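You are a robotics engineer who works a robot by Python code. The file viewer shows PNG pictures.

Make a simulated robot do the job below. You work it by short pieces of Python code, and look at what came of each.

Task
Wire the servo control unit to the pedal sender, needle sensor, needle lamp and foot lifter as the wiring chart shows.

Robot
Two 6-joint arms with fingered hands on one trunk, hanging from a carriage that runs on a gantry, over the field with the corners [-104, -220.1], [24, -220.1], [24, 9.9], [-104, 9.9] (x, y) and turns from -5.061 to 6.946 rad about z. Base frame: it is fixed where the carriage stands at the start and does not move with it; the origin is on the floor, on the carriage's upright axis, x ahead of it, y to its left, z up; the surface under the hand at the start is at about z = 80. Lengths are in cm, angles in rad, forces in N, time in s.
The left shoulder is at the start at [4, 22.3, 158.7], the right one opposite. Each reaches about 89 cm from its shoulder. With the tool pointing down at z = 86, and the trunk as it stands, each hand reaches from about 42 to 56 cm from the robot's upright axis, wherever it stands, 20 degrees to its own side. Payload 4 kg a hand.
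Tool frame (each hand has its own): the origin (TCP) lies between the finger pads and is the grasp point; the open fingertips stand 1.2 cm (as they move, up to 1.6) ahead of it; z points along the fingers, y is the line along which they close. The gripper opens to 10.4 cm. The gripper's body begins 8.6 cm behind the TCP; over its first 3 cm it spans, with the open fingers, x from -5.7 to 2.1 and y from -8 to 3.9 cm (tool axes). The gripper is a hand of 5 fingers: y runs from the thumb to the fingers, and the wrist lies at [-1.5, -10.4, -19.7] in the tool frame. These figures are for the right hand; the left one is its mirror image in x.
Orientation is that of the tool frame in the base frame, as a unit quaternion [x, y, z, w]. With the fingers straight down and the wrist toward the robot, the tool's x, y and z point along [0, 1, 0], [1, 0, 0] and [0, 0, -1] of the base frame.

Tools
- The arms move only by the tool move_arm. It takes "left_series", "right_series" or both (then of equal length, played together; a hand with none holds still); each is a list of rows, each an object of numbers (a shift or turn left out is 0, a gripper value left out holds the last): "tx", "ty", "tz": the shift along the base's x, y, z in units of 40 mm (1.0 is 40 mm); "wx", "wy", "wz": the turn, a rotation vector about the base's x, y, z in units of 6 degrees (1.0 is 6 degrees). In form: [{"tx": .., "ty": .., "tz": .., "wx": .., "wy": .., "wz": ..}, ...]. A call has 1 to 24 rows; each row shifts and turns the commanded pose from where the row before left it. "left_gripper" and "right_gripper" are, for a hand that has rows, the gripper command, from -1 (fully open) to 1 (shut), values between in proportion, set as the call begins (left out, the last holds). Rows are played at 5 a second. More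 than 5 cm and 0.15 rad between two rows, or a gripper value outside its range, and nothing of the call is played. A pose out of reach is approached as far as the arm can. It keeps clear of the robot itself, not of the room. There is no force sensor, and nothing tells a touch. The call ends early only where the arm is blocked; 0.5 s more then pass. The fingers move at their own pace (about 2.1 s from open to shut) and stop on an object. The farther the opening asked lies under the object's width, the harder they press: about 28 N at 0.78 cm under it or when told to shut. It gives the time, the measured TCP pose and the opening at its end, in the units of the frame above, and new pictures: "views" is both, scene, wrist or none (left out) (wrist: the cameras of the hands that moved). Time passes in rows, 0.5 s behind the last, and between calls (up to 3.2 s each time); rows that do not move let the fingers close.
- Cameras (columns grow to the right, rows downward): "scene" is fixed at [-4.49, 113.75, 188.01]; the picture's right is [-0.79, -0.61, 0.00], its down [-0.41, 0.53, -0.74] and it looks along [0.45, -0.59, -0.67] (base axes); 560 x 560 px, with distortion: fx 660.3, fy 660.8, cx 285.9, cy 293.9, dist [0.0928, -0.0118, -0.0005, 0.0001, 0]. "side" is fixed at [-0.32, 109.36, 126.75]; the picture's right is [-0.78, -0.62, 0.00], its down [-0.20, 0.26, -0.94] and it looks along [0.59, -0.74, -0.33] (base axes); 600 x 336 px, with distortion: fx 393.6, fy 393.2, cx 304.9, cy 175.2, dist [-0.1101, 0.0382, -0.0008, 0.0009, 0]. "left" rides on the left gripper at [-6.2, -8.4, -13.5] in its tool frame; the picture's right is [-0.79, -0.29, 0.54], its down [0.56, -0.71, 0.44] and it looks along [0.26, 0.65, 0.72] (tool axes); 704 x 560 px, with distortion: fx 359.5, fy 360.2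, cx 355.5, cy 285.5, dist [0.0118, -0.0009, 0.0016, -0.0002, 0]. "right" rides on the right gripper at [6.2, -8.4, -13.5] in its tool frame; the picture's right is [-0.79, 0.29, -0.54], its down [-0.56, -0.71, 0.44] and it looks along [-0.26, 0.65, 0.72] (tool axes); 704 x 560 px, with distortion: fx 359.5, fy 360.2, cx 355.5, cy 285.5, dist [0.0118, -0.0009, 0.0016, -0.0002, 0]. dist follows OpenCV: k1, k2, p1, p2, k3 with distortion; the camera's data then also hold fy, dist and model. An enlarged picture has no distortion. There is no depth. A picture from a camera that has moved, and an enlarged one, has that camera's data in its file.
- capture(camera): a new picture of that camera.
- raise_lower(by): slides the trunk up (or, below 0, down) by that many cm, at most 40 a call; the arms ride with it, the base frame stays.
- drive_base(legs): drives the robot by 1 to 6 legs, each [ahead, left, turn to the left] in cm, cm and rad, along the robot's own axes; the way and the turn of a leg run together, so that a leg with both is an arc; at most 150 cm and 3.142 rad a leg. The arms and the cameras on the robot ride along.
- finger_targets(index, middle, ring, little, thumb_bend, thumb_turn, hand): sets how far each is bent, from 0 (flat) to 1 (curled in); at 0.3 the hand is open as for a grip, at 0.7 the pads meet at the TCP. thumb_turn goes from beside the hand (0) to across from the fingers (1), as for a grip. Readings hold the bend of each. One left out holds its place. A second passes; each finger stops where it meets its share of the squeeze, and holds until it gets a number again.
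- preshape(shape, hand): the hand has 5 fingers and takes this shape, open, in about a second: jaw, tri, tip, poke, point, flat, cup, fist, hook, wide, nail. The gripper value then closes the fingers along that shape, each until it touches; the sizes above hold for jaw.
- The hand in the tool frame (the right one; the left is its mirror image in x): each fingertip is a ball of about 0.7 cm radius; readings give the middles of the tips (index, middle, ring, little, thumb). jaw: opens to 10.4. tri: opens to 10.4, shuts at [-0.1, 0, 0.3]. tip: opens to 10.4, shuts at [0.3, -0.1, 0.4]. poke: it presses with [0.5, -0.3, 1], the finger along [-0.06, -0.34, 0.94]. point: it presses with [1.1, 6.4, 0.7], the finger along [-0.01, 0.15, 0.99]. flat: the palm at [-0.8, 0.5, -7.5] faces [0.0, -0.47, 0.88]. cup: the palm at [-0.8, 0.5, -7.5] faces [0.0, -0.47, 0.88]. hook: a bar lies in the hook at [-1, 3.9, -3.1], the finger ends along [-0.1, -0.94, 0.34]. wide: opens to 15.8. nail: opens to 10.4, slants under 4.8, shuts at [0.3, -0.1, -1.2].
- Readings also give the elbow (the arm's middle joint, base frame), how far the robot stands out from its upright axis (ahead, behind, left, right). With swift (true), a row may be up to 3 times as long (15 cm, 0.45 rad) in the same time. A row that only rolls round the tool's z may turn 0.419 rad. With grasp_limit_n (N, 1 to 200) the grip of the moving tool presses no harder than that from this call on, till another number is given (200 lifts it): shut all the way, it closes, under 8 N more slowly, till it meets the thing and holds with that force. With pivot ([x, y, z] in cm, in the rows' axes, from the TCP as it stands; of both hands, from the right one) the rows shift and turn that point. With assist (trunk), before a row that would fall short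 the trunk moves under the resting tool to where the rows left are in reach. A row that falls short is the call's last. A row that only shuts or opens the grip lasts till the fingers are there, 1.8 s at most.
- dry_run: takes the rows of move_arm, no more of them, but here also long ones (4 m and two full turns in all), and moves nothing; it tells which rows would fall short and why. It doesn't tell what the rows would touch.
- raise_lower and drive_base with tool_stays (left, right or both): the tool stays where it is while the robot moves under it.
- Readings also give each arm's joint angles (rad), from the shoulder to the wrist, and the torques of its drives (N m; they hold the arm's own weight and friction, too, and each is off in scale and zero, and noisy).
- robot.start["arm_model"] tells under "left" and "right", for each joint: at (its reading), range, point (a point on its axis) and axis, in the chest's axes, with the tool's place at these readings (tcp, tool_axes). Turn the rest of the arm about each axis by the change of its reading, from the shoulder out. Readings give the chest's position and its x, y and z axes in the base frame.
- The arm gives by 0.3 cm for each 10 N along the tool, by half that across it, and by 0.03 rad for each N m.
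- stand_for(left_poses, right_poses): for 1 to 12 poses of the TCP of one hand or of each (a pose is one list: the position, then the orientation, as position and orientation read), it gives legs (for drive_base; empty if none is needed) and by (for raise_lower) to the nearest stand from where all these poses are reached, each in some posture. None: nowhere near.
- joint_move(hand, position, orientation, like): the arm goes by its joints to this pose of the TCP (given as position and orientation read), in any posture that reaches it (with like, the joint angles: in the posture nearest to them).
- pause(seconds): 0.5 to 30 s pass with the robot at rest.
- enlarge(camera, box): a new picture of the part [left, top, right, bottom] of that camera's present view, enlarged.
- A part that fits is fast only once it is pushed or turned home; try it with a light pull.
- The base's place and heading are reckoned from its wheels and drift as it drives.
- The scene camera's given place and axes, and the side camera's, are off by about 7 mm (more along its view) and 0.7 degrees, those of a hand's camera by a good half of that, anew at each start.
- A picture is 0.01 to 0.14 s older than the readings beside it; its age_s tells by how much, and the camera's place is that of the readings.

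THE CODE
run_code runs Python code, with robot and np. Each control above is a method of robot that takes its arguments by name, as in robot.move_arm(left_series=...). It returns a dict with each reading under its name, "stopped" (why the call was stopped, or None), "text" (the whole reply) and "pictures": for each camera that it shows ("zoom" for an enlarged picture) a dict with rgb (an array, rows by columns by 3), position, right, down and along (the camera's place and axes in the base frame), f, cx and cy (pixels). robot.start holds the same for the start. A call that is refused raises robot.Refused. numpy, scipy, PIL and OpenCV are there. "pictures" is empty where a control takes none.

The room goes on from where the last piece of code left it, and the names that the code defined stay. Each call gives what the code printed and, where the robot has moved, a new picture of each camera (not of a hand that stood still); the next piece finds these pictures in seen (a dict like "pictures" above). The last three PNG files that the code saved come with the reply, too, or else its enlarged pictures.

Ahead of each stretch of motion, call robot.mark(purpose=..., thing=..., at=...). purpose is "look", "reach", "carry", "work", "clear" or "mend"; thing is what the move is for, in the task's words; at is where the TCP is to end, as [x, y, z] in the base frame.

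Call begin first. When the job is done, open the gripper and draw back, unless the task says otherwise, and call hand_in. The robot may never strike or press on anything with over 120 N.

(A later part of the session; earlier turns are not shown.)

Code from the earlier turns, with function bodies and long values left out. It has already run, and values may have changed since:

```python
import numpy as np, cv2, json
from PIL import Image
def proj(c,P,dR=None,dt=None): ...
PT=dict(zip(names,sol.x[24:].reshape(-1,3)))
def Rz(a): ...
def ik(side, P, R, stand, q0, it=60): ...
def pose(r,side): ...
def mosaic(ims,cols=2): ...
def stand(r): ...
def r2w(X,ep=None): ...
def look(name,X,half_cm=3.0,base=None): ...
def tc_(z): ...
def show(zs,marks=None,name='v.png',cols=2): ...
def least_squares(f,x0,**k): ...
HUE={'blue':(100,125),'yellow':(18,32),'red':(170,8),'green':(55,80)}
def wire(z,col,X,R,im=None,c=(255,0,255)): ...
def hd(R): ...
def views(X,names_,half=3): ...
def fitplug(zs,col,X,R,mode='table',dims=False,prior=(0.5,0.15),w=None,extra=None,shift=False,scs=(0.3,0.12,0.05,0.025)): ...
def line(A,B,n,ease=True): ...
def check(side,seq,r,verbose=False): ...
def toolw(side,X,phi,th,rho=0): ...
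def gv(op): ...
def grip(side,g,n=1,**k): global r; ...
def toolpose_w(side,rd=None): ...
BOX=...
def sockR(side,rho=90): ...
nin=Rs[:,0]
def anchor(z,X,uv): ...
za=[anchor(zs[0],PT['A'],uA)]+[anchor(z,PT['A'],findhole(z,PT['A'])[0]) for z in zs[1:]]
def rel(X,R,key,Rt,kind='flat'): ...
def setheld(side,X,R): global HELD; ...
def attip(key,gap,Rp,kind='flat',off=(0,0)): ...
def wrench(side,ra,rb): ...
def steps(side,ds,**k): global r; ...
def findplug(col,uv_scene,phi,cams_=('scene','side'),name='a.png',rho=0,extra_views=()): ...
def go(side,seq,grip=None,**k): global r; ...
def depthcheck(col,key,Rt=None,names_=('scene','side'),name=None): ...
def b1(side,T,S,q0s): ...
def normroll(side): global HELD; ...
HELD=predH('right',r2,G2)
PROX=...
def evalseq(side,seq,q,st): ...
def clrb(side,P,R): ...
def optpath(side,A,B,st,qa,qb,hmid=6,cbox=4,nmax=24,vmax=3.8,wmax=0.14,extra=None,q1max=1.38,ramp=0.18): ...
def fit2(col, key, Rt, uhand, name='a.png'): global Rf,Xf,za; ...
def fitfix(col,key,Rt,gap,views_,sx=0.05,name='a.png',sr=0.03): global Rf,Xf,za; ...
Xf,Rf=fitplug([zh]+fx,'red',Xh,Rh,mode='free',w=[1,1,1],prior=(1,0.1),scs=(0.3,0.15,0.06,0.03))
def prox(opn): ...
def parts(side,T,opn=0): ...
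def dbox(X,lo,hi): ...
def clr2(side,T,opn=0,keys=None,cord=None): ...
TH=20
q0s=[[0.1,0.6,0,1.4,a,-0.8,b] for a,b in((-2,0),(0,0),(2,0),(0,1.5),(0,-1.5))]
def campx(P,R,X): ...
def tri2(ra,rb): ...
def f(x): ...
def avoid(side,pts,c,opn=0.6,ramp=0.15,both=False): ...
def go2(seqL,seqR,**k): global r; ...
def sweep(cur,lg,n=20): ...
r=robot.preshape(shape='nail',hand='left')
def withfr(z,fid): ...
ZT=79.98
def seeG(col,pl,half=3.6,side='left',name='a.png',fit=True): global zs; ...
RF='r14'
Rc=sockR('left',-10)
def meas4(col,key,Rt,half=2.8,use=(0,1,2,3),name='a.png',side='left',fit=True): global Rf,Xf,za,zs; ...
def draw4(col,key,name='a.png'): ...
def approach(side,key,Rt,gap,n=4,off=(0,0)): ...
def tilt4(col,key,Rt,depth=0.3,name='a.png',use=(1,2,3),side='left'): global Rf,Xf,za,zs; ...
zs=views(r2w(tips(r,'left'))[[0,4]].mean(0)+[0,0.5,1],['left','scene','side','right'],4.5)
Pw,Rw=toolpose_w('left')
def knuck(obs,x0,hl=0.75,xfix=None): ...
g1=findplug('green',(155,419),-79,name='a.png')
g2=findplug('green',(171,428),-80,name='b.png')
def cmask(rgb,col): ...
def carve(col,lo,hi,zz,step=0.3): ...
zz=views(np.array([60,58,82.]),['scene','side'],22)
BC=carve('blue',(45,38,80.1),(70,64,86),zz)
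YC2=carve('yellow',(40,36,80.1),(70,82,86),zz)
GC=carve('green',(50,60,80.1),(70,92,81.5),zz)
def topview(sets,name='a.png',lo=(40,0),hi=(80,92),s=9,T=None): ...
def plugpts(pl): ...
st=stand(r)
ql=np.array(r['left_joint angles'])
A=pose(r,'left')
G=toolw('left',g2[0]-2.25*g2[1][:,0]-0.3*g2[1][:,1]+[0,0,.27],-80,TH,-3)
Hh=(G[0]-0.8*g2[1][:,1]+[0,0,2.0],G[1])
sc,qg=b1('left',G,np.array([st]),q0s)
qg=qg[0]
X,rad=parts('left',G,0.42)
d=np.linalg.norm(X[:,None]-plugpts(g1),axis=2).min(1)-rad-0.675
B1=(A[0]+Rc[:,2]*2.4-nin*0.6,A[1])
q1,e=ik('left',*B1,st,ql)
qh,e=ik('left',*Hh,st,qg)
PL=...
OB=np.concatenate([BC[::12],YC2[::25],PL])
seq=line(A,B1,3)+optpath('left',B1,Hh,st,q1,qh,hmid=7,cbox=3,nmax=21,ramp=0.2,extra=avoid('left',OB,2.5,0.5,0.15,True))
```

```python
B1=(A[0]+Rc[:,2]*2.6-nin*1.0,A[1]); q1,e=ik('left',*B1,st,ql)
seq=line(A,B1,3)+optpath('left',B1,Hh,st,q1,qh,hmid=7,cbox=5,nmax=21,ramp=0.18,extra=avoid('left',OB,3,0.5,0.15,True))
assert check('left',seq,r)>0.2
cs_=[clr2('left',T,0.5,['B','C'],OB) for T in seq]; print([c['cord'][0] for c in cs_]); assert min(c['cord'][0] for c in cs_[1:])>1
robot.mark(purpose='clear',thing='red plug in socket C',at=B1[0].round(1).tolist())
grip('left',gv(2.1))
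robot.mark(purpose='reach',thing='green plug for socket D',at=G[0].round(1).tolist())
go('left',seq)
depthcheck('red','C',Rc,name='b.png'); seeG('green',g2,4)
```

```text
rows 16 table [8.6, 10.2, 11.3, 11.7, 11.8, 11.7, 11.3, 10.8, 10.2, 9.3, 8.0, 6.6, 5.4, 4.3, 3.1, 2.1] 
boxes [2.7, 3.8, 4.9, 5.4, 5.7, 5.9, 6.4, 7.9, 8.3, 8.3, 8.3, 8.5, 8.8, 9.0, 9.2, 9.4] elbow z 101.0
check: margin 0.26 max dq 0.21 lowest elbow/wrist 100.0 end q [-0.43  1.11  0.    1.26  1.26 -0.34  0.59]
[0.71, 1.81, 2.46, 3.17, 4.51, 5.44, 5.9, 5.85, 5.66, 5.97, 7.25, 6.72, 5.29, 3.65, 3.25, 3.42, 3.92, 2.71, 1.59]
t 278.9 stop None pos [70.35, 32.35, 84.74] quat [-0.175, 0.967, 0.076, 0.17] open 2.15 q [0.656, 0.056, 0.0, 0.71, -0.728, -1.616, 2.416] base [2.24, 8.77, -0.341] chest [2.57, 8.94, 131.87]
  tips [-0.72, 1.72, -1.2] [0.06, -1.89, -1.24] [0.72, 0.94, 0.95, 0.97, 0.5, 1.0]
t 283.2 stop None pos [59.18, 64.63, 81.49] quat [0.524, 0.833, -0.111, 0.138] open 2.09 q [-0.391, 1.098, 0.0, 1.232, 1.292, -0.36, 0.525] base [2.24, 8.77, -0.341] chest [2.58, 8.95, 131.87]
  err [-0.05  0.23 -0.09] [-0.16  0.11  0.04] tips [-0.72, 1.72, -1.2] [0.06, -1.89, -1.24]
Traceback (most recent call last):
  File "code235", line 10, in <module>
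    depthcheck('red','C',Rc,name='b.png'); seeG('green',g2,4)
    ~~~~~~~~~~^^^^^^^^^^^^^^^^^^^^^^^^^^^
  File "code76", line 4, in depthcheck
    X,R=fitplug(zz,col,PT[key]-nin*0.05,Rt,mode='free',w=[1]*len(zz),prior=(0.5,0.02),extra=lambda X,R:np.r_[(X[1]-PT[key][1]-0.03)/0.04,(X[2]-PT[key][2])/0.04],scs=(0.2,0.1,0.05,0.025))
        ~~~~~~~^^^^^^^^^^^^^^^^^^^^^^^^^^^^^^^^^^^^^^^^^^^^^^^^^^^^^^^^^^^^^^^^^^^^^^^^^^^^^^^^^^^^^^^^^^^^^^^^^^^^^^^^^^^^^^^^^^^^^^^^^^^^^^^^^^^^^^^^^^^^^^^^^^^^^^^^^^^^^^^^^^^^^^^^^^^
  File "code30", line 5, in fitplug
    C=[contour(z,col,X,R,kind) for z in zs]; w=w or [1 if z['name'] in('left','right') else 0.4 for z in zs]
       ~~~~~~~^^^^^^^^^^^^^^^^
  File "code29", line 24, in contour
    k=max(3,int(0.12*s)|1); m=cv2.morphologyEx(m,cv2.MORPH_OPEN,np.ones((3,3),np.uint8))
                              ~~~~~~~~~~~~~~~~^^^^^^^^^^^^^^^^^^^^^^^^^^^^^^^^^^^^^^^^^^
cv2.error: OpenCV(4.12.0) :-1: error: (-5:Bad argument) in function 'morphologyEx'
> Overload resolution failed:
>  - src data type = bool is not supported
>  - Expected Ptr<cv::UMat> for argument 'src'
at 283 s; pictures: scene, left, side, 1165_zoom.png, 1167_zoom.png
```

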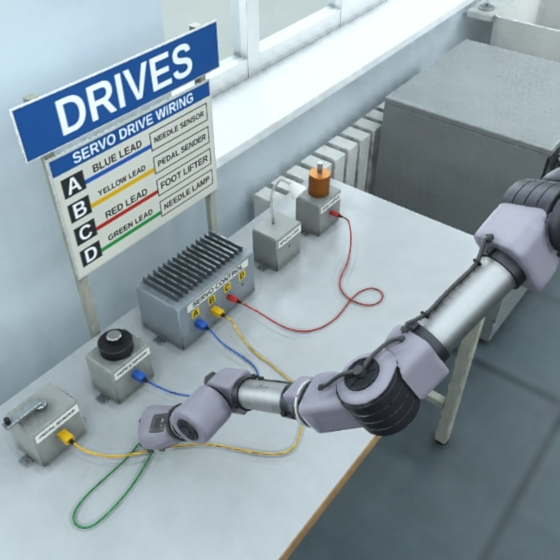

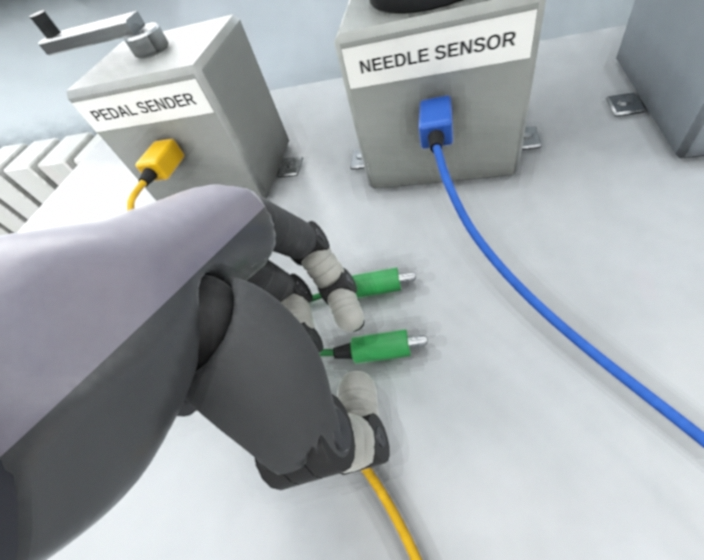

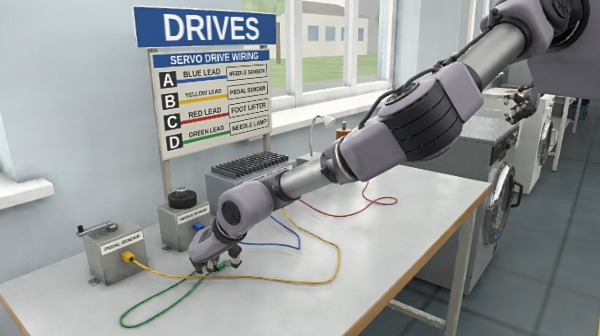

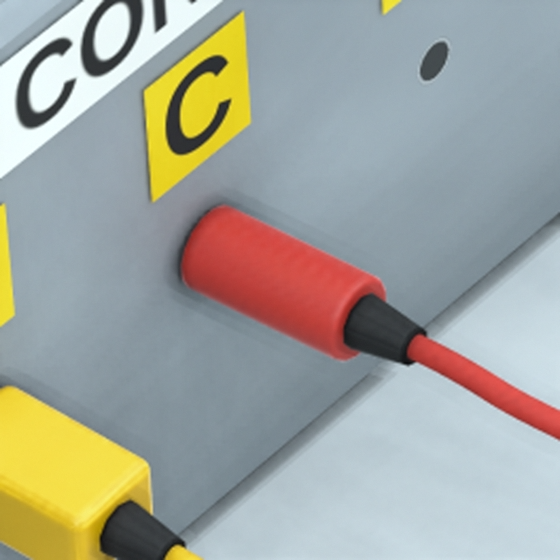

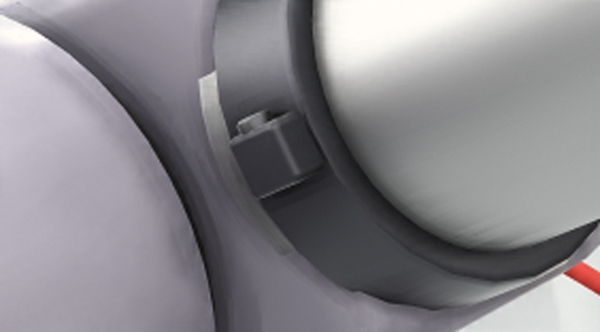

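```python
cmask2=cmask
def cmask(im,col):
    h=cv2.cvtColor(cv2.GaussianBlur(im,(0,0),0.7),cv2.COLOR_RGB2HSV); a,b=HUE[col]
    m=((h[...,0]>=a)&(h[...,0]<=b)) if a<b else ((h[...,0]>=a)|(h[...,0]<=b))
    return (m&(h[...,1]>85)&(h[...,2]>55)).astype(np.uint8)
def carve(col,lo,hi,zz,step=0.3):
    g=np.stack(np.meshgrid(*[np.arange(a,b,step) for a,b in zip(lo,hi)],indexing='ij'),-1).reshape(-1,3)
    for z in zz:
        m=cmask2(z['rgb'],col); u=np.round(proj(tc_(z),g)).astype(int); ok=(u[:,0]>=0)&(u[:,1]>=0)&(u[:,0]<m.shape[1])&(u[:,1]<m.shape[0])
        k=np.zeros(len(g),bool); k[ok]=m[u[ok,1],u[ok,0]]; g=g[k]
    return g
depthcheck('red','C',Rc,('scene',)); seeG('green',g2,4)
```

```text
red C front rel socket (fixed cameras) [-0.01 -0.01  0.03]
hand view only [ 0.08 -0.05  0.01] -79.7
tips rel plug [[-2.59, 0.7, 2.15], [-2.37, -2.98, 2.06]]
at 283 s; pictures: a.png
```

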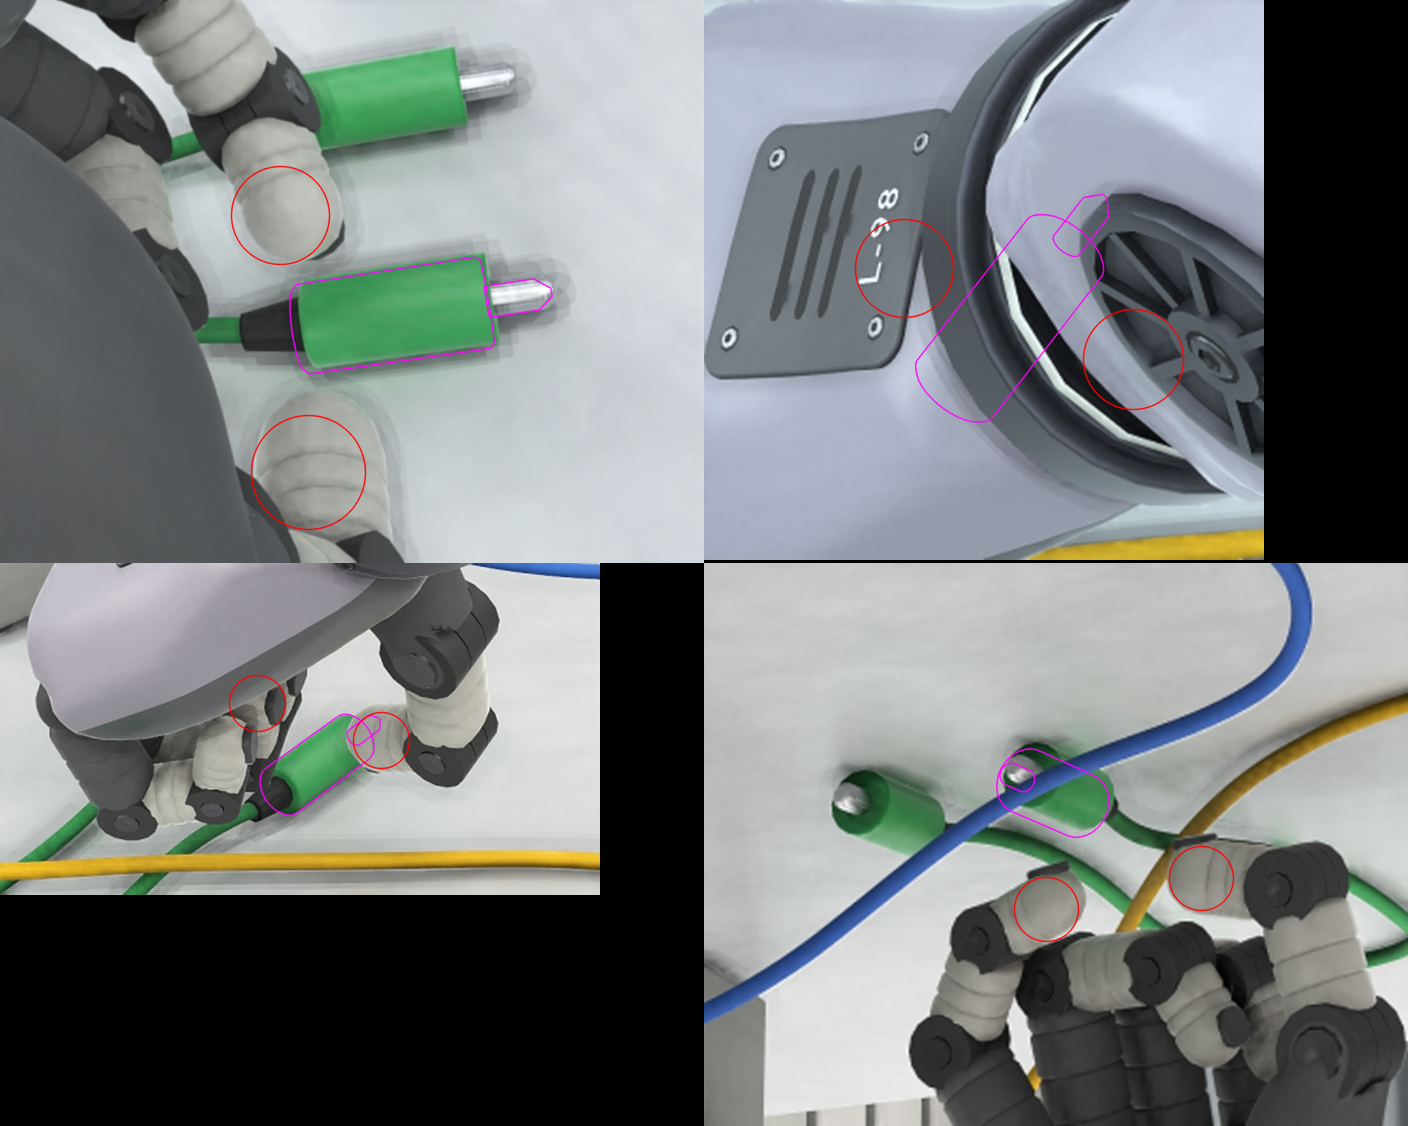

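```python
r0=r
steps('left',[((0.6,-0.02,-1.1),3),((0.22,0.0,-0.82),3)])
wrench('left',r,r0); seeG('green',g2,4)
```

```text
t 284.8 stop None pos [60.04, 64.59, 79.64] quat [0.523, 0.834, -0.112, 0.137] open 2.08 q [-0.253, 1.016, 0.0, 1.126, 1.307, -0.429, 0.375] base [2.24, 8.77, -0.341] chest [2.57, 8.94, 131.87]
  tips [-0.73, 1.64, -1.23] [0.06, -1.89, -1.24]
dtau [ 0.9   0.84  0.9   0.    0.07 -0.04] force by hand [-0.93 -1.44  3.37] resid [ 0.04 -0.01  0.01 -0.12 -0.09 -0.12]
hand view only [ 0.01 -0.07  0.01] -81.3
tips rel plug [[-2.39, 1.47, 0.33], [-2.17, -2.14, 0.22]]
at 285 s; pictures: scene, left, side, a.png
```

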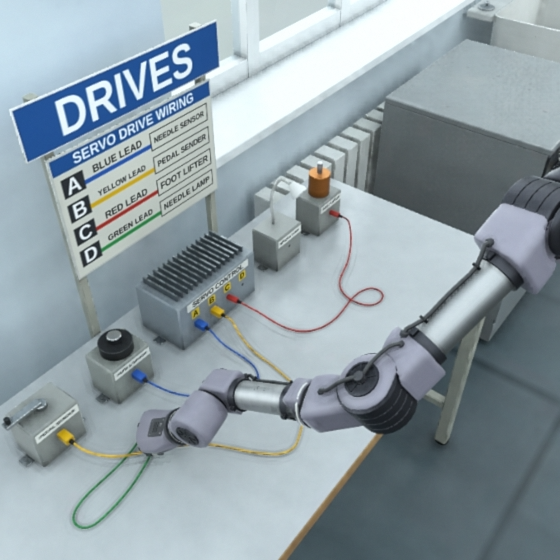

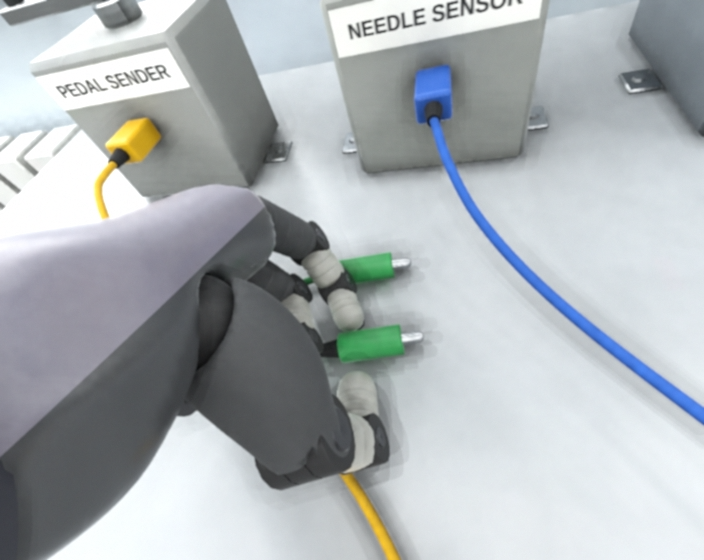

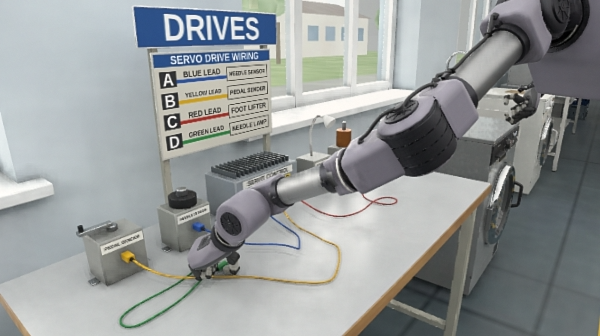

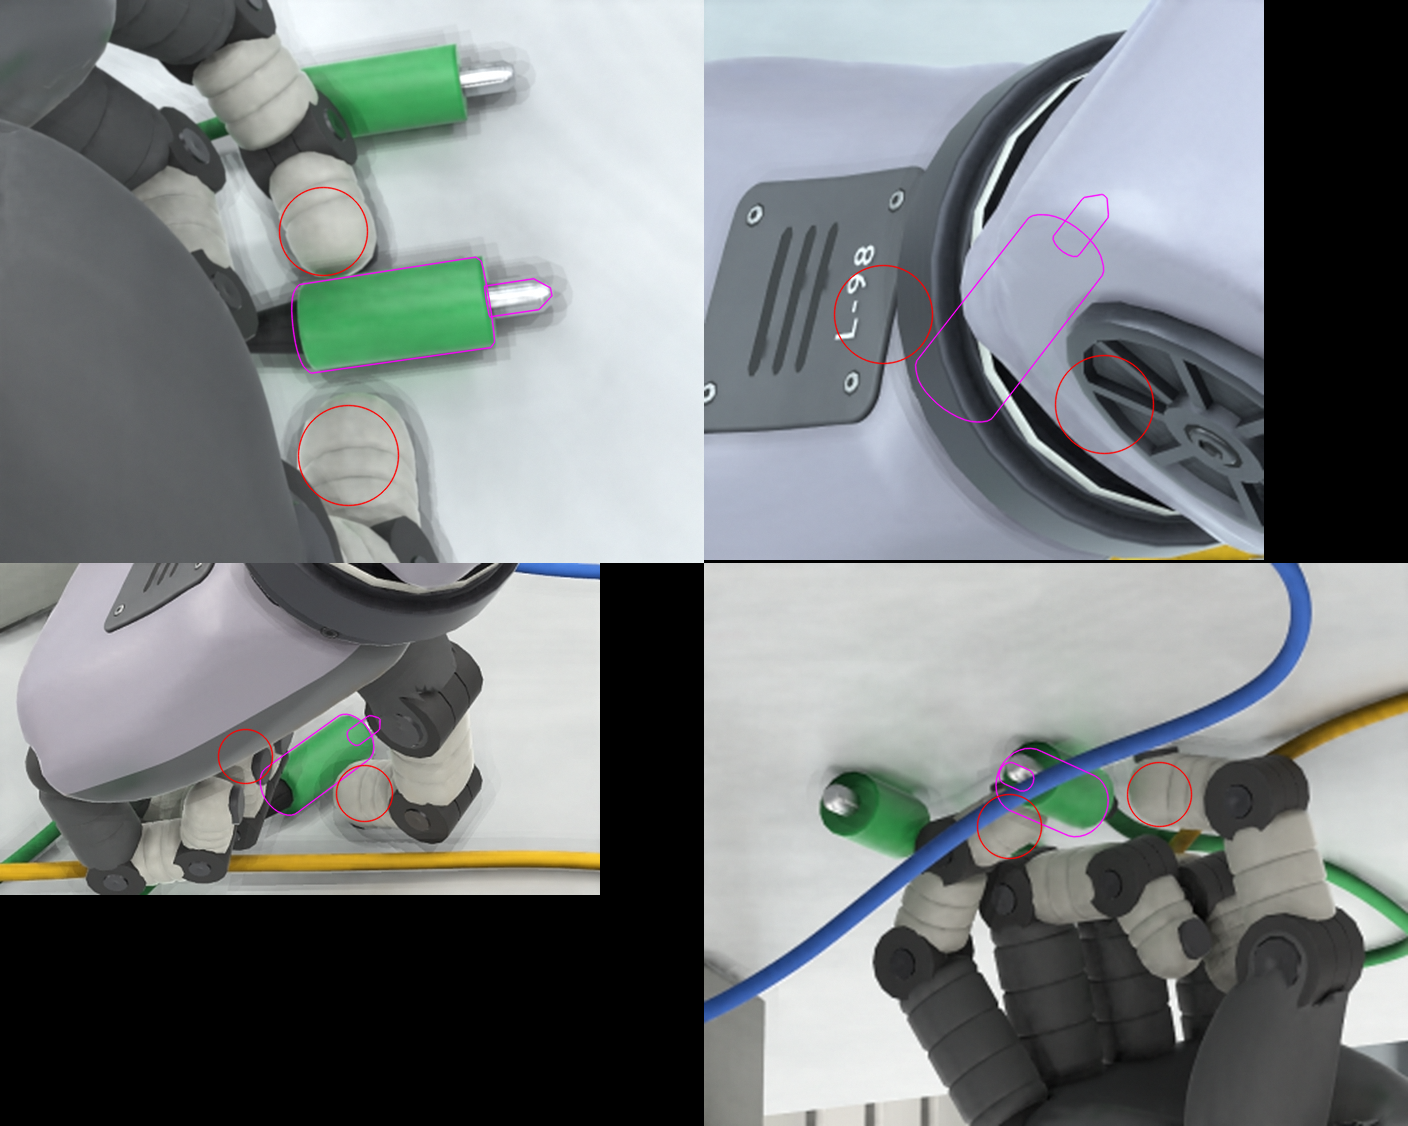

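```python
grip('left',1,2,grasp_limit_n=8)
seeG('green',g2,3.2)
h=fitplug([zs[0],zs[2]],'green',g2[0]+[-0.5,-0.1,0],g2[1],mode='free',w=[1,.6],extra=lambda X,R:np.array([(X[2]-ZT-0.675)/0.1]),prior=(0.5,0.1)); print(h[0],hd(h[1]),h[1][2])
setheld('left',*h); normroll('left'); print(HELD); print((np.array(r['left_fingertips'])[[0,4]]-HELD[0])@HELD[1])
Image.fromarray(mosaic([wire(z,'green',*h) for z in (zs[0],zs[2],zs[3])],2)).save('a.png')
```

```text
t 286.4 stop None pos [60.03, 64.6, 79.64] quat [0.523, 0.834, -0.112, 0.137] open 0.79 q [-0.253, 1.016, 0.0, 1.126, 1.307, -0.428, 0.377] base [2.24, 8.77, -0.341] chest [2.57, 8.95, 131.87]
  tips [-0.67, 0.9, -1.2] [0.01, -1.39, -1.4] [0.75, 0.97, 0.99, 1.0, 0.5, 1.0]
hand view only [-0.55 -0.05  0.01] -82.4
tips rel plug [[-2.25, 0.73, 0.31], [-2.33, -1.66, 0.36]]
[60.14 62.47 80.54] -82.60107981749736 [-0.01  0.    1.  ]
(array([-2.24, -0.87, -0.1 ]), array([[-0.88, -0.32, -0.34],
       [-0.31,  0.95, -0.09],
       [ 0.35,  0.02, -0.94]]))
[[-2.32  1.14  0.34]
 [-2.28 -1.25  0.5 ]]
at 286 s; pictures: scene, left, side, a.png
```

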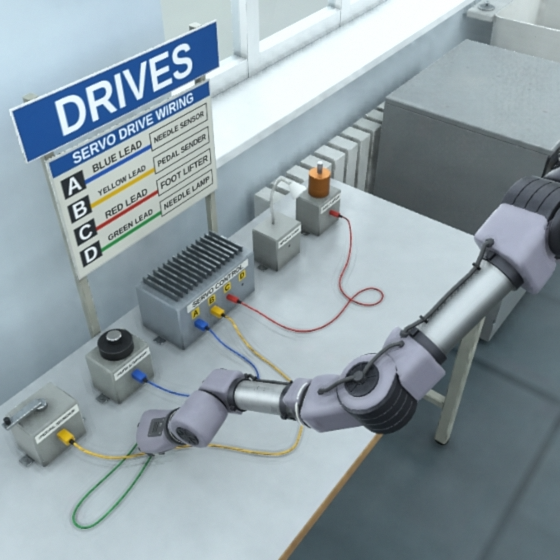

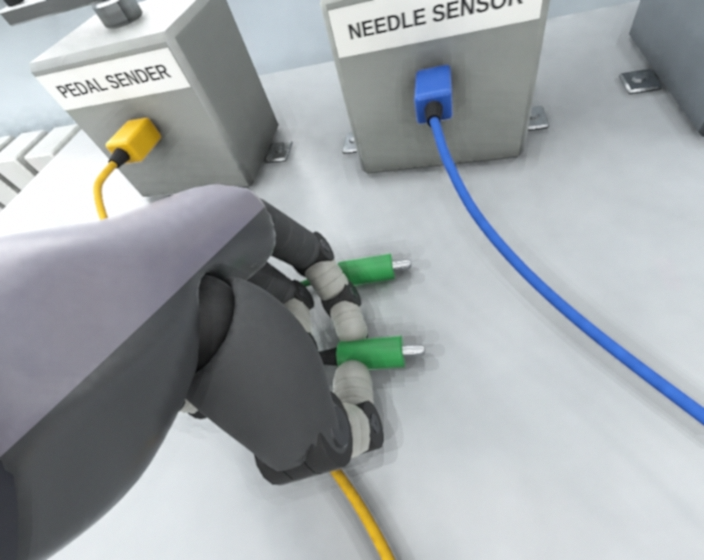

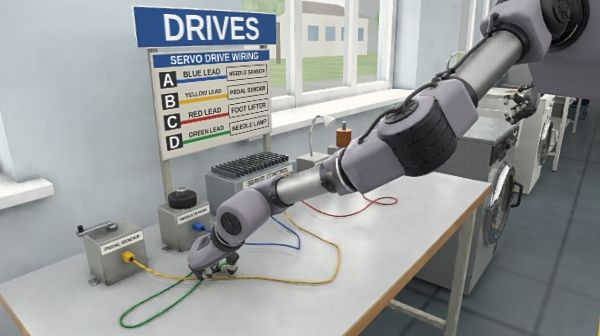

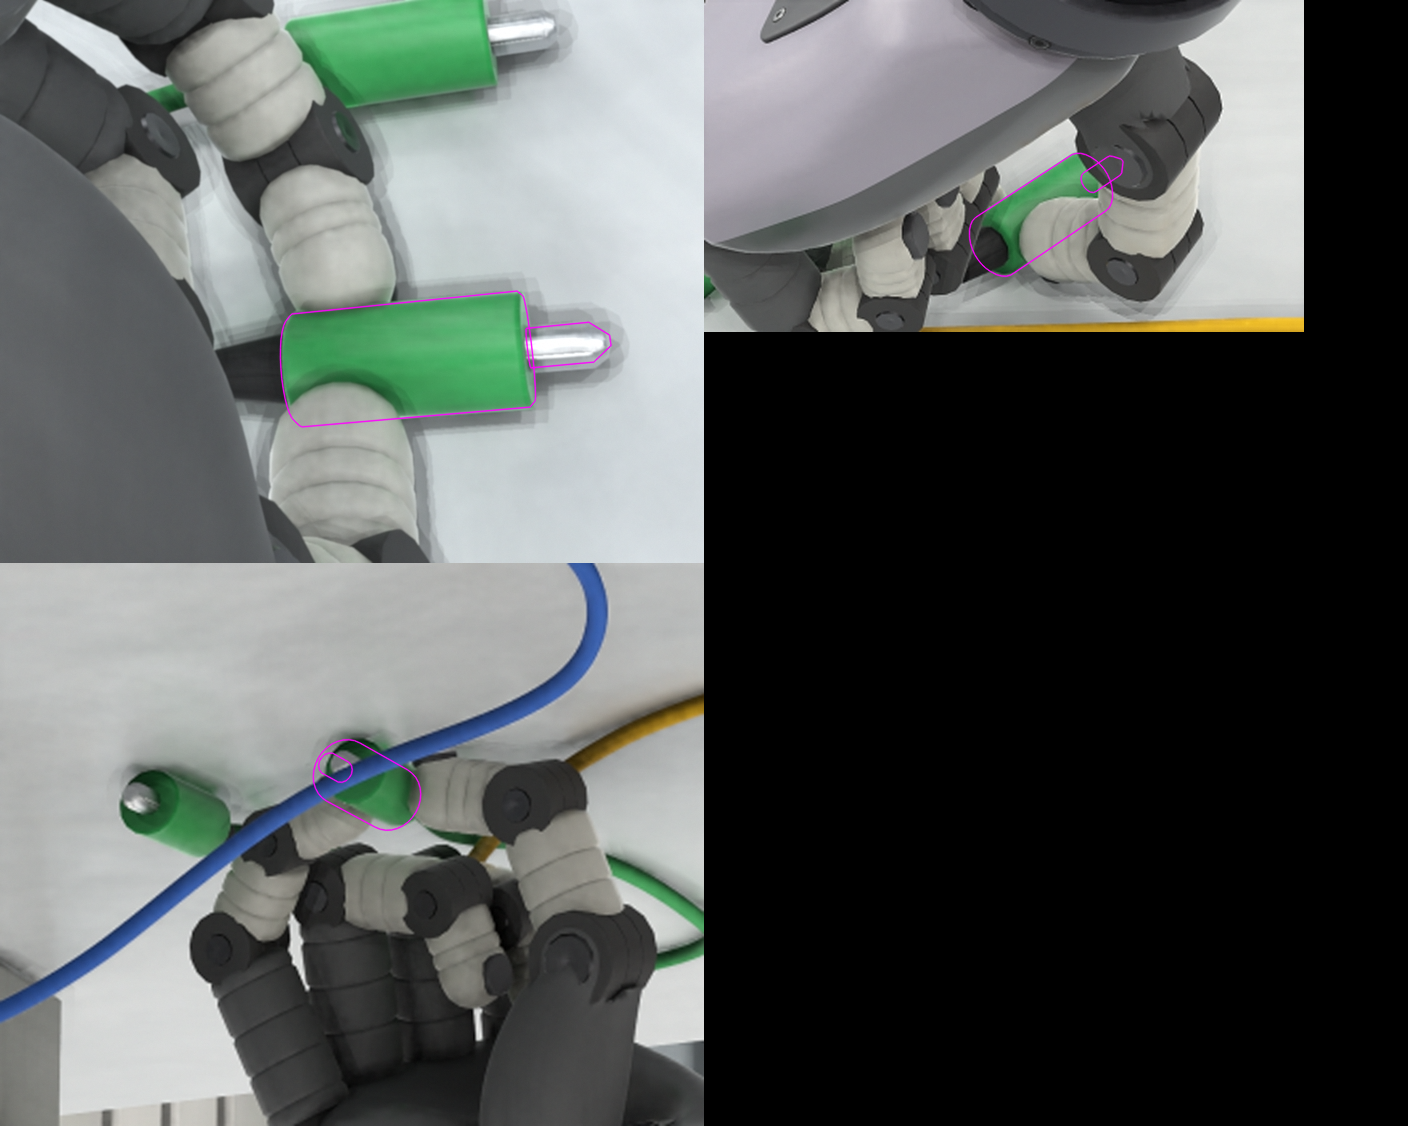

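```python
HELD=(HELD[0]+0.11*HELD[1][:,2],HELD[1])
st=stand(r); ql=np.array(r['left_joint angles']); A=pose(r,'left')
for rho in (-8,-4,0,4):
    Rd=sockR('left',rho); T=attip('D',-0.95,Rd,'round'); X,rad=parts('left',T); d=np.linalg.norm(X-[71.5,9.2,102.3],axis=1)-3.2-rad
    print(rho,'lamp head',d.min().round(2),d.argmin(),clr2('left',T,0,['C']),clr2('left',T,0.45,['C'])['C'],b1('left',T,np.array([st]),q0s))
zz=[look('scene',np.array([71.5,9.2,102.]),9),look('side',np.array([71.5,9.2,102.]),9),withfr(look('right',np.array([71.5,9.2,102.]),9),RF)]
ims=[]
for z in zz:
    im=z['rgb'].copy(); tc=tc_(z); X=np.array([71.5,9.2,102.3]); cv2.circle(im,tuple(int(a) for a in proj(tc,X)),int(3.2*z['f']/((X-tc['position'])@tc['along'])),(255,0,0),1); ims.append(im)
Image.fromarray(mosaic(ims,2)).save('a.png')
```

```text
-8 lamp head -1.03 15 {'table': (4.98, 20), 'box': (-1.03, 15), 'C': (1.1, 7)} (0.65, 18) (array([0.37]), array([[ 0.66, -0.02,  0.  ,  0.72, -0.77, -1.58,  2.44]]))
-4 lamp head -0.25 15 {'table': (5.16, 20), 'box': (-0.25, 15), 'C': (0.88, 7)} (0.6, 18) (array([0.4]), array([[ 0.64, -0.  ,  0.  ,  0.79, -0.69, -1.59,  2.41]]))
0 lamp head 0.73 15 {'table': (5.05, 18), 'box': (0.73, 15), 'C': (0.68, 7)} (0.44, 7) (array([0.41]), array([[ 0.62,  0.01,  0.  ,  0.86, -0.62, -1.6 ,  2.38]]))
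4 lamp head 1.85 15 {'table': (4.87, 18), 'box': (1.12, 20), 'C': (0.51, 7)} (0.25, 7) (array([0.4]), array([[ 0.6 ,  0.03,  0.  ,  0.92, -0.54, -1.61,  2.35]]))
at 286 s; pictures: a.png
```

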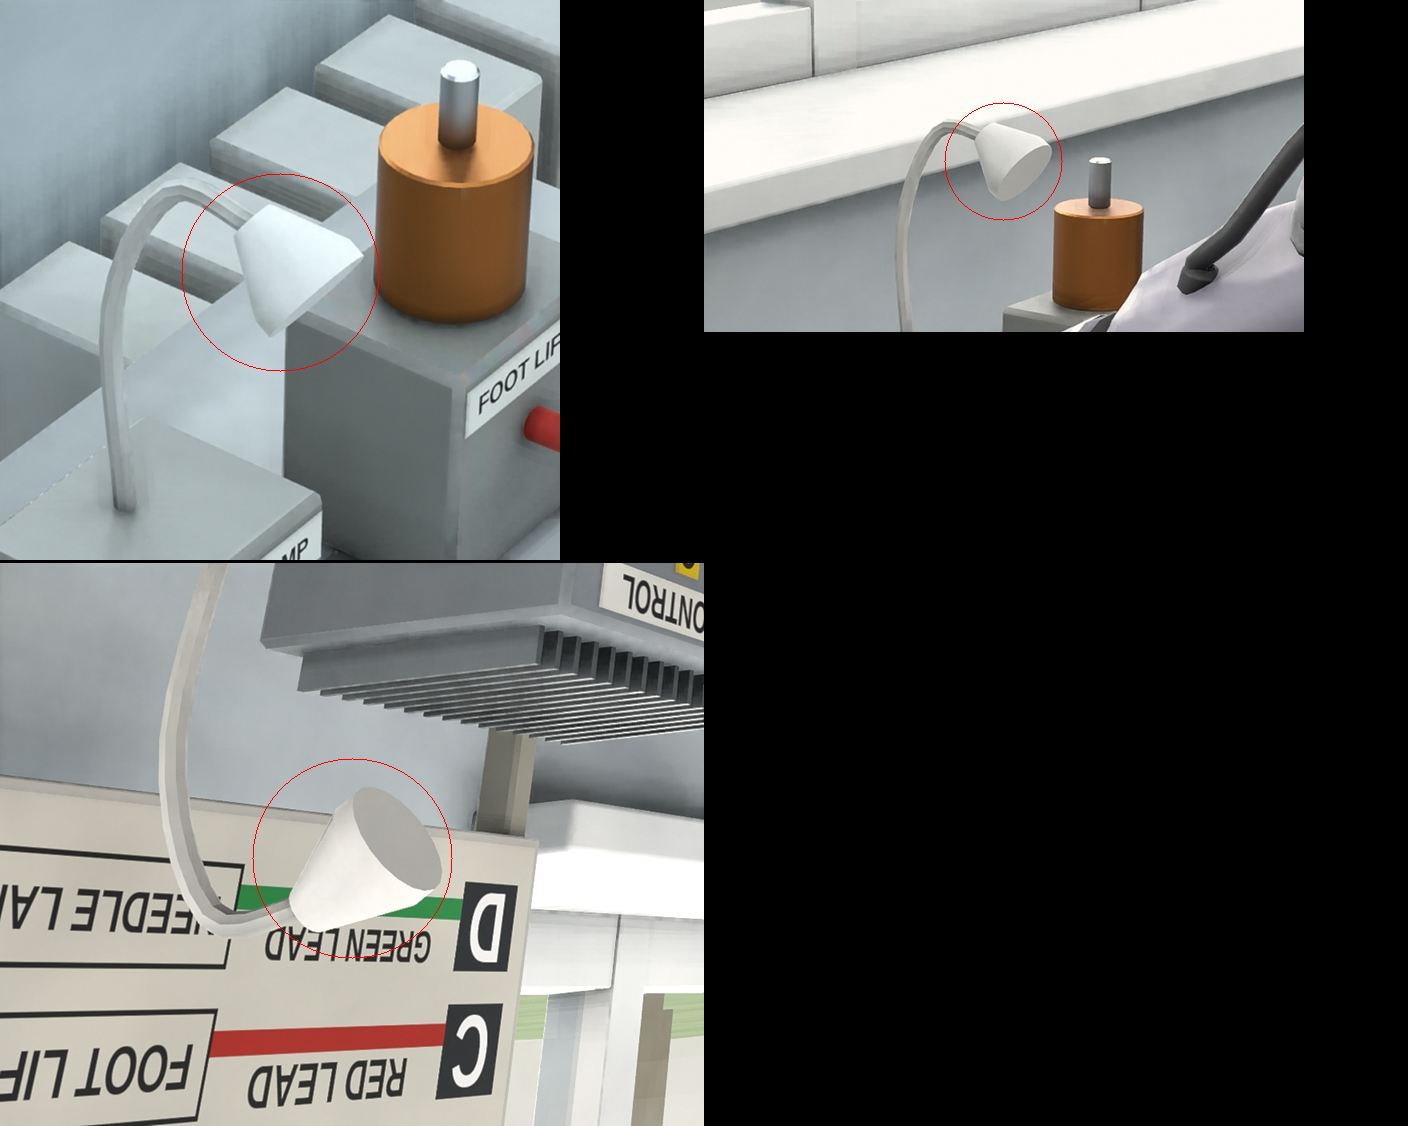

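```python
Rd=sockR('left',5); B=attip('D',2.2,Rd,'round'); qb=b1('left',B,np.array([st]),q0s)[1][0]
RC=np.concatenate([np.linspace(PT['C']-[4.2,0,0],PT['C']-[8,0.5,1.2],4),np.linspace(PT['C']-[8,0.5,1.2],PT['C']-[14,2,4.5],5)])
OB=np.concatenate([BC[::12],YC2[YC2[:,1]<45][::12],PL,RC])
def avoid2(side,pts,c,ramp=0.15):
    p=prox(0); p[:,0]*=(1 if side=='right' else -1); p=np.r_[p,[np.r_[HELD[0]+0.6*HELD[1][:,0],0.5],np.r_[HELD[0]-0.6*HELD[1][:,0],0.7],np.r_[HELD[0]-4*HELD[1][:,0],0.4]]]
    def ex(ss,P,R):
        X=r2w(P[:,None]+np.einsum('nij,kj->nki',R,p[:,:3])); d=(np.linalg.norm(X[:,:,None]-pts,axis=3).min(2)-p[:,3]-0.5).min(1)
        return 3*np.maximum(0,np.minimum(np.minimum(c,d[0]+c*ss/ramp),d[-1]+c*(1-ss)/ramp)-d)
    return ex
A1=(A[0]+[-0.1,0,2.2],A[1]); q1,e=ik('left',*A1,st,ql)
seq=[(A[0]+[-0.03,0,0.6],A[1]),(A[0]+[-0.06,0,1.4],A[1]),A1]+optpath('left',A1,B,st,q1,qb,hmid=6.5,cbox=5,nmax=21,vmax=3.0,wmax=0.11,ramp=0.2,extra=avoid2('left',OB,2.5))
check('left',seq,r)
for T in seq:
    Xq=r2w(T[0]+T[1]@HELD[0]); print(Xq.round(1),hd(T[1]@HELD[1]).round(0),(T[1]@HELD[1])[2,0].round(2),clr2('left',T,0,['C'],OB),np.linalg.norm(OB-Xq,axis=1).min().round(1))
```

```text
rows 19 table [3.7, 5.1, 6.2, 7.1, 7.5, 7.6, 7.6, 7.4, 7.3, 7.2, 7.5, 8.0, 8.5, 8.9, 9.0, 8.7, 7.6, 5.9, 4.8] 
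boxes [8.7, 8.9, 8.9, 8.7, 8.4, 8.2, 7.9, 7.9, 7.6, 6.5, 5.8, 5.3, 5.3, 5.5, 5.7, 5.7, 5.3, 4.6, 4.1] elbow z 99.8
check: margin 0.31 max dq 0.21 lowest elbow/wrist 98.7 end q [ 0.49  0.02  0.    1.11 -0.53 -1.68  2.32]
[60.1 62.5 81.3] -83.0 -0.01 {'table': (1.0, 18), 'box': (8.61, 19), 'C': (31.65, 22), 'cord': (5.67, 0)} 5.3
[60.1 62.5 82.1] -83.0 -0.01 {'table': (1.8, 18), 'box': (8.64, 19), 'C': (31.93, 22), 'cord': (5.44, 0)} 5.0
[60.  62.5 82.9] -83.0 -0.01 {'table': (2.6, 18), 'box': (8.68, 19), 'C': (32.22, 22), 'cord': (5.31, 0)} 4.8
[59.9 61.7 84.2] -81.0 0.01 {'table': (3.73, 18), 'box': (8.72, 19), 'C': (31.59, 0), 'cord': (4.7, 0)} 4.1
[59.8 60.4 85.8] -78.0 0.02 {'table': (5.06, 18), 'box': (8.86, 19), 'C': (30.42, 0), 'cord': (4.11, 18)} 3.8
[60.1 58.6 87.2] -73.0 0.04 {'table': (6.2, 18), 'box': (8.87, 19), 'C': (28.69, 20), 'cord': (3.47, 18)} 4.0
[60.7 56.6 88.2] -68.0 0.07 {'table': (7.06, 18), 'box': (8.7, 19), 'C': (26.6, 20), 'cord': (3.18, 18)} 4.9
[61.5 54.6 89. ] -63.0 0.12 {'table': (7.46, 4), 'box': (8.43, 19), 'C': (24.44, 20), 'cord': (3.45, 18)} 6.3
[62.2 52.5 89.6] -58.0 0.18 {'table': (7.61, 4), 'box': (8.16, 19), 'C': (22.26, 20), 'cord': (3.53, 2)} 7.8
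[63.  50.4 90.1] -53.0 0.24 {'table': (7.58, 4), 'box': (7.88, 19), 'C': (19.94, 20), 'cord': (3.9, 4)} 8.8
[63.9 47.8 90.4] -48.0 0.3 {'table': (7.42, 4), 'box': (7.92, 19), 'C': (17.29, 20), 'cord': (4.23, 8)} 6.9
[64.8 45.2 90.5] -44.0 0.34 {'table': (7.26, 8), 'box': (7.61, 18), 'C': (14.54, 20), 'cord': (4.95, 8)} 5.4
[65.9 42.7 90.6] -40.0 0.36 {'table': (7.22, 8), 'box': (6.54, 19), 'C': (11.76, 20), 'cord': (3.51, 18)} 5.0
[67.1 40.1 90.8] -36.0 0.35 {'table': (7.5, 8), 'box': (5.77, 18), 'C': (9.15, 20), 'cord': (2.82, 18)} 5.3
[67.9 37.9 91. ] -31.0 0.33 {'table': (7.99, 8), 'box': (5.32, 18), 'C': (7.3, 1), 'cord': (2.91, 2)} 5.2
[68.3 36.  91.1] -26.0 0.29 {'table': (8.5, 8), 'box': (5.28, 18), 'C': (5.99, 1), 'cord': (3.09, 4)} 5.7
[68.4 34.  91.1] -20.0 0.24 {'table': (8.9, 4), 'box': (5.5, 18), 'C': (5.26, 1), 'cord': (3.4, 4)} 5.9
[68.5 32.1 90.8] -15.0 0.18 {'table': (9.0, 0), 'box': (5.69, 0), 'C': (4.46, 0), 'cord': (3.94, 2)} 5.3
[68.7 30.2 90. ] -11.0 0.12 {'table': (8.73, 4), 'box': (5.68, 0), 'C': (3.78, 18), 'cord': (3.89, 18)} 5.1
[69.1 28.5 88.5] -6.0 0.06 {'table': (7.62, 18), 'box': (5.34, 20), 'C': (2.67, 18), 'cord': (2.6, 18)} 5.0
[69.6 27.6 86.7] -2.0 0.02 {'table': (5.94, 18), 'box': (4.62, 20), 'C': (1.94, 18), 'cord': (1.66, 18)} 5.0
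[69.9 27.2 85.4] 0.0 -0.0 {'table': (4.82, 18), 'box': (4.09, 15), 'C': (2.06, 7), 'cord': (1.15, 2)} 5.2
at 286 s; pictures: none, as the robot has not moved
```

```python
assert check('left',seq,r)>0.25
robot.mark(purpose='carry',thing='green plug to socket D',at=B[0].round(1).tolist())
go('left',seq,1,grasp_limit_n=20)
meas4('green','D',Rd,use=(0,1,3),half=3.0)
```

```text
check: margin 0.31 max dq 0.21 lowest elbow/wrist 98.7 end q [ 0.49  0.02  0.    1.11 -0.53 -1.68  2.32]
t 291.3 stop None pos [67.83, 26.77, 84.19] quat [-0.169, 0.969, -0.056, 0.169] open 0.58 q [0.503, 0.01, 0.0, 1.082, -0.545, -1.669, 2.323] base [2.24, 8.78, -0.341] chest [2.57, 8.96, 131.87]
  err [ 0.15 -0.31 -0.21] [ 0.33  0.29 -0.33] tips [-0.71, 0.84, -1.15] [0.04, -1.2, -1.31]
left hole None [562.4 242.5]
scene hole [162.7 223.5] [162.1 222.8]
side hole [211.9 142.9] [211.4 142. ]
right hole [239.1 312.8] [222.7 312.9]
tip rel socket [-2.13 -0.44  0.15] front [-3.07 -0.37  0.06] rot err deg (roll,pitch,yaw) [-2.36 -5.27 -4.53]
moved in hand [-0.07 -0.04  0.28] [-2.72 -5.53 -4.21]
at 291 s; pictures: scene, left, side, a.png
```

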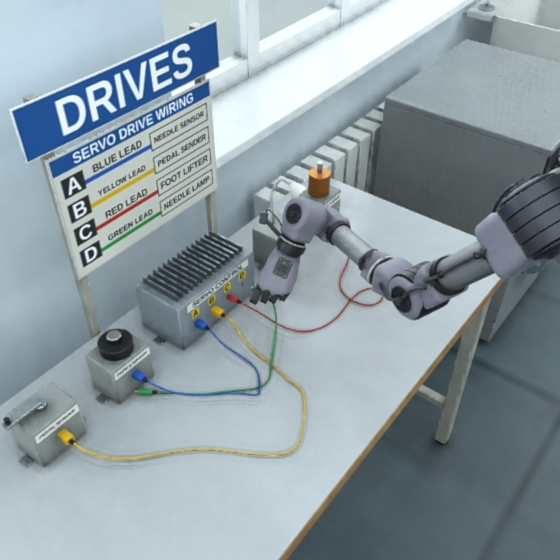

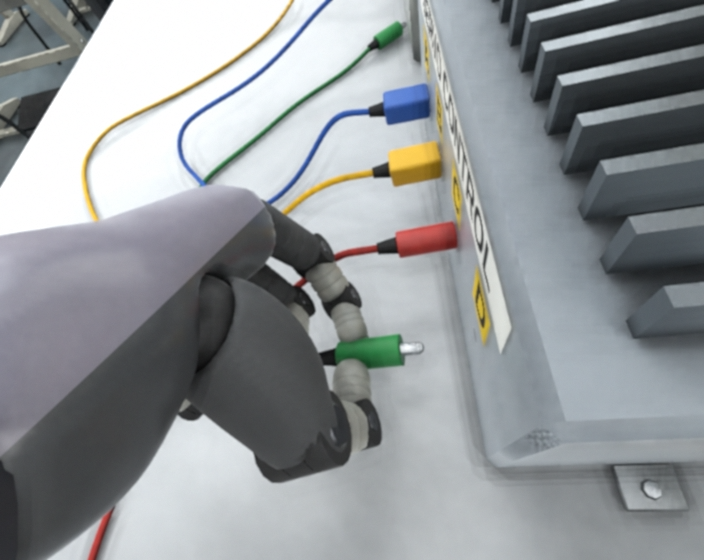

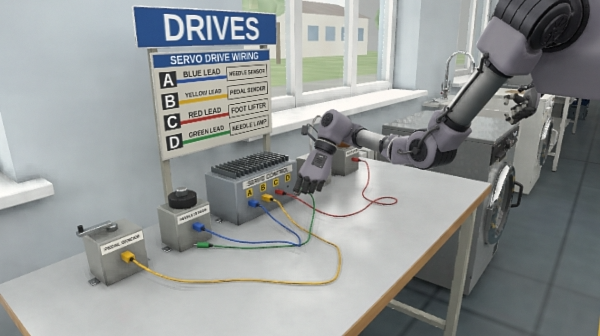

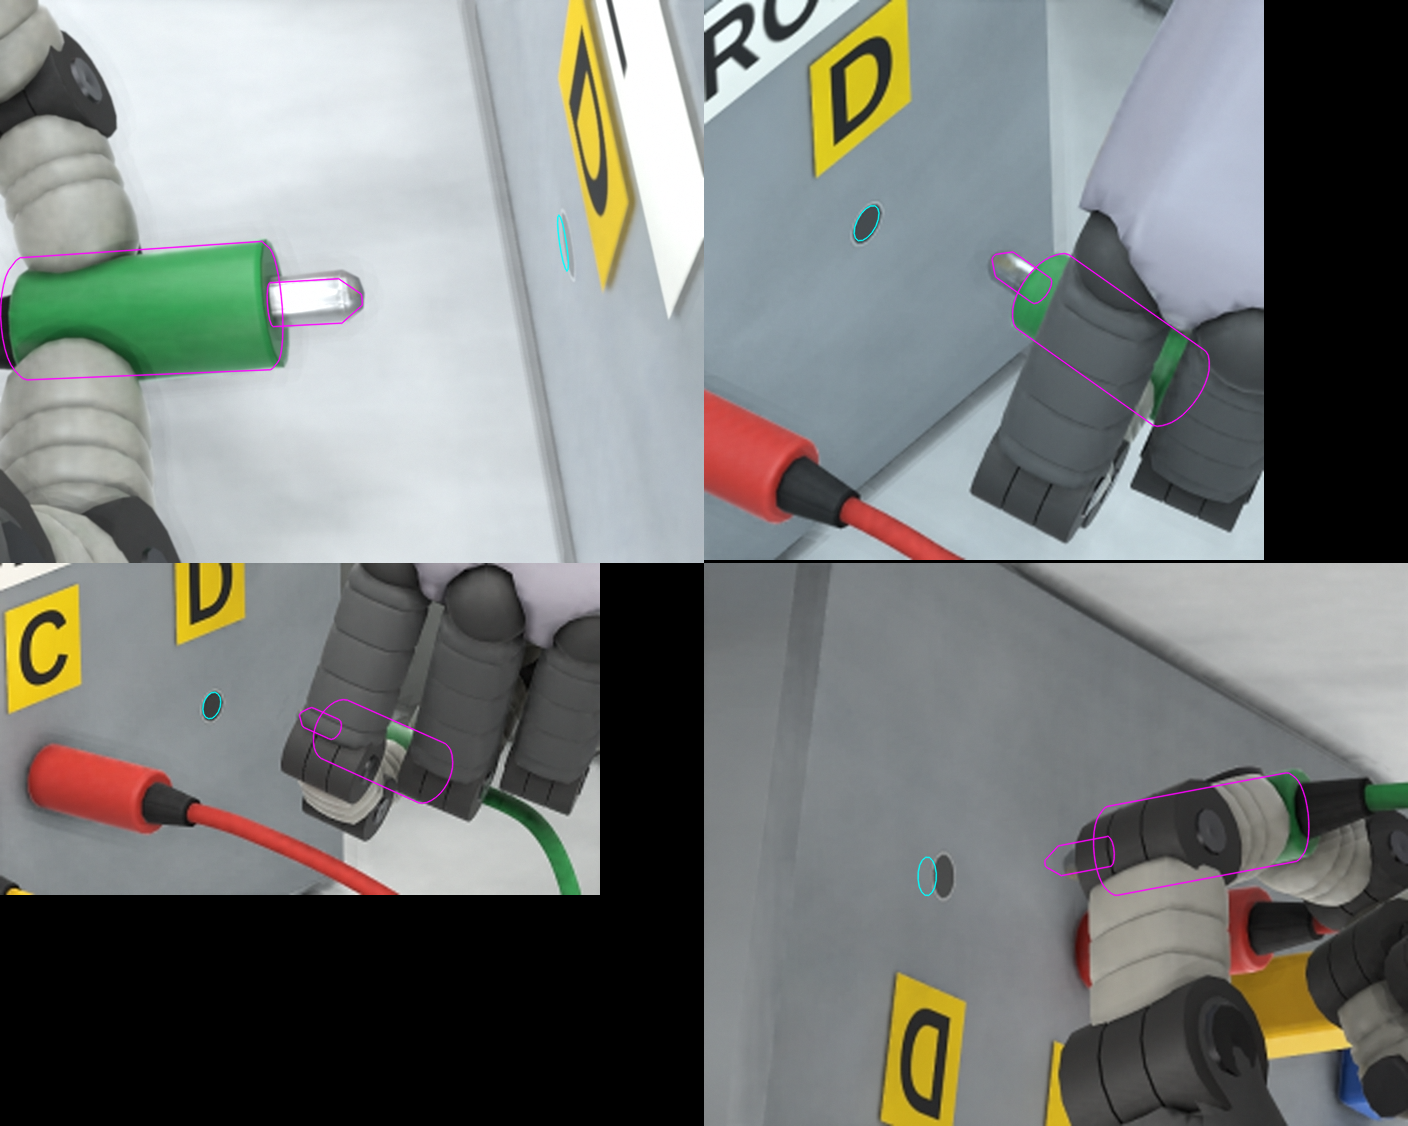

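```python
def refit4(col,key,Rt,uvs,use=(0,1,3),name='a.png'):
    global za,Xf,Rf
    za=[z if uv is None else anchor(z,PT[key],uv) for z,uv in zip(zs,uvs)]
    Xf,Rf=fitplug([za[i] for i in use],col,Xf,Rf,mode='free',w=[1]*len(use),scs=(0.2,0.1,0.05,0.025)); rel(Xf,Rf,key,Rt,'round'); draw4(col,key,name)
refit4('green','D',Rd,[(567,244),(162.7,223.5),(211.9,142.9),(239.1,312.8)])
zz=[look('scene',np.array([61,52,82.]),13),look('side',np.array([61,52,82.]),11),look('left',np.array([61,52,81.]),13),look('right',np.array([61,52,82.]),11)]
show(zz,None,'b.png')
```

```text
left anchor shift px [4.57 1.45]
scene anchor shift px [0.59 0.73]
side anchor shift px [0.53 0.86]
right anchor shift px [16.37 -0.09]
tip rel socket [-2.08 -0.35  0.14] front [-3.03 -0.34  0.05] rot err deg (roll,pitch,yaw) [-1.83 -5.23 -0.85]
at 291 s; pictures: a.png, b.png
```

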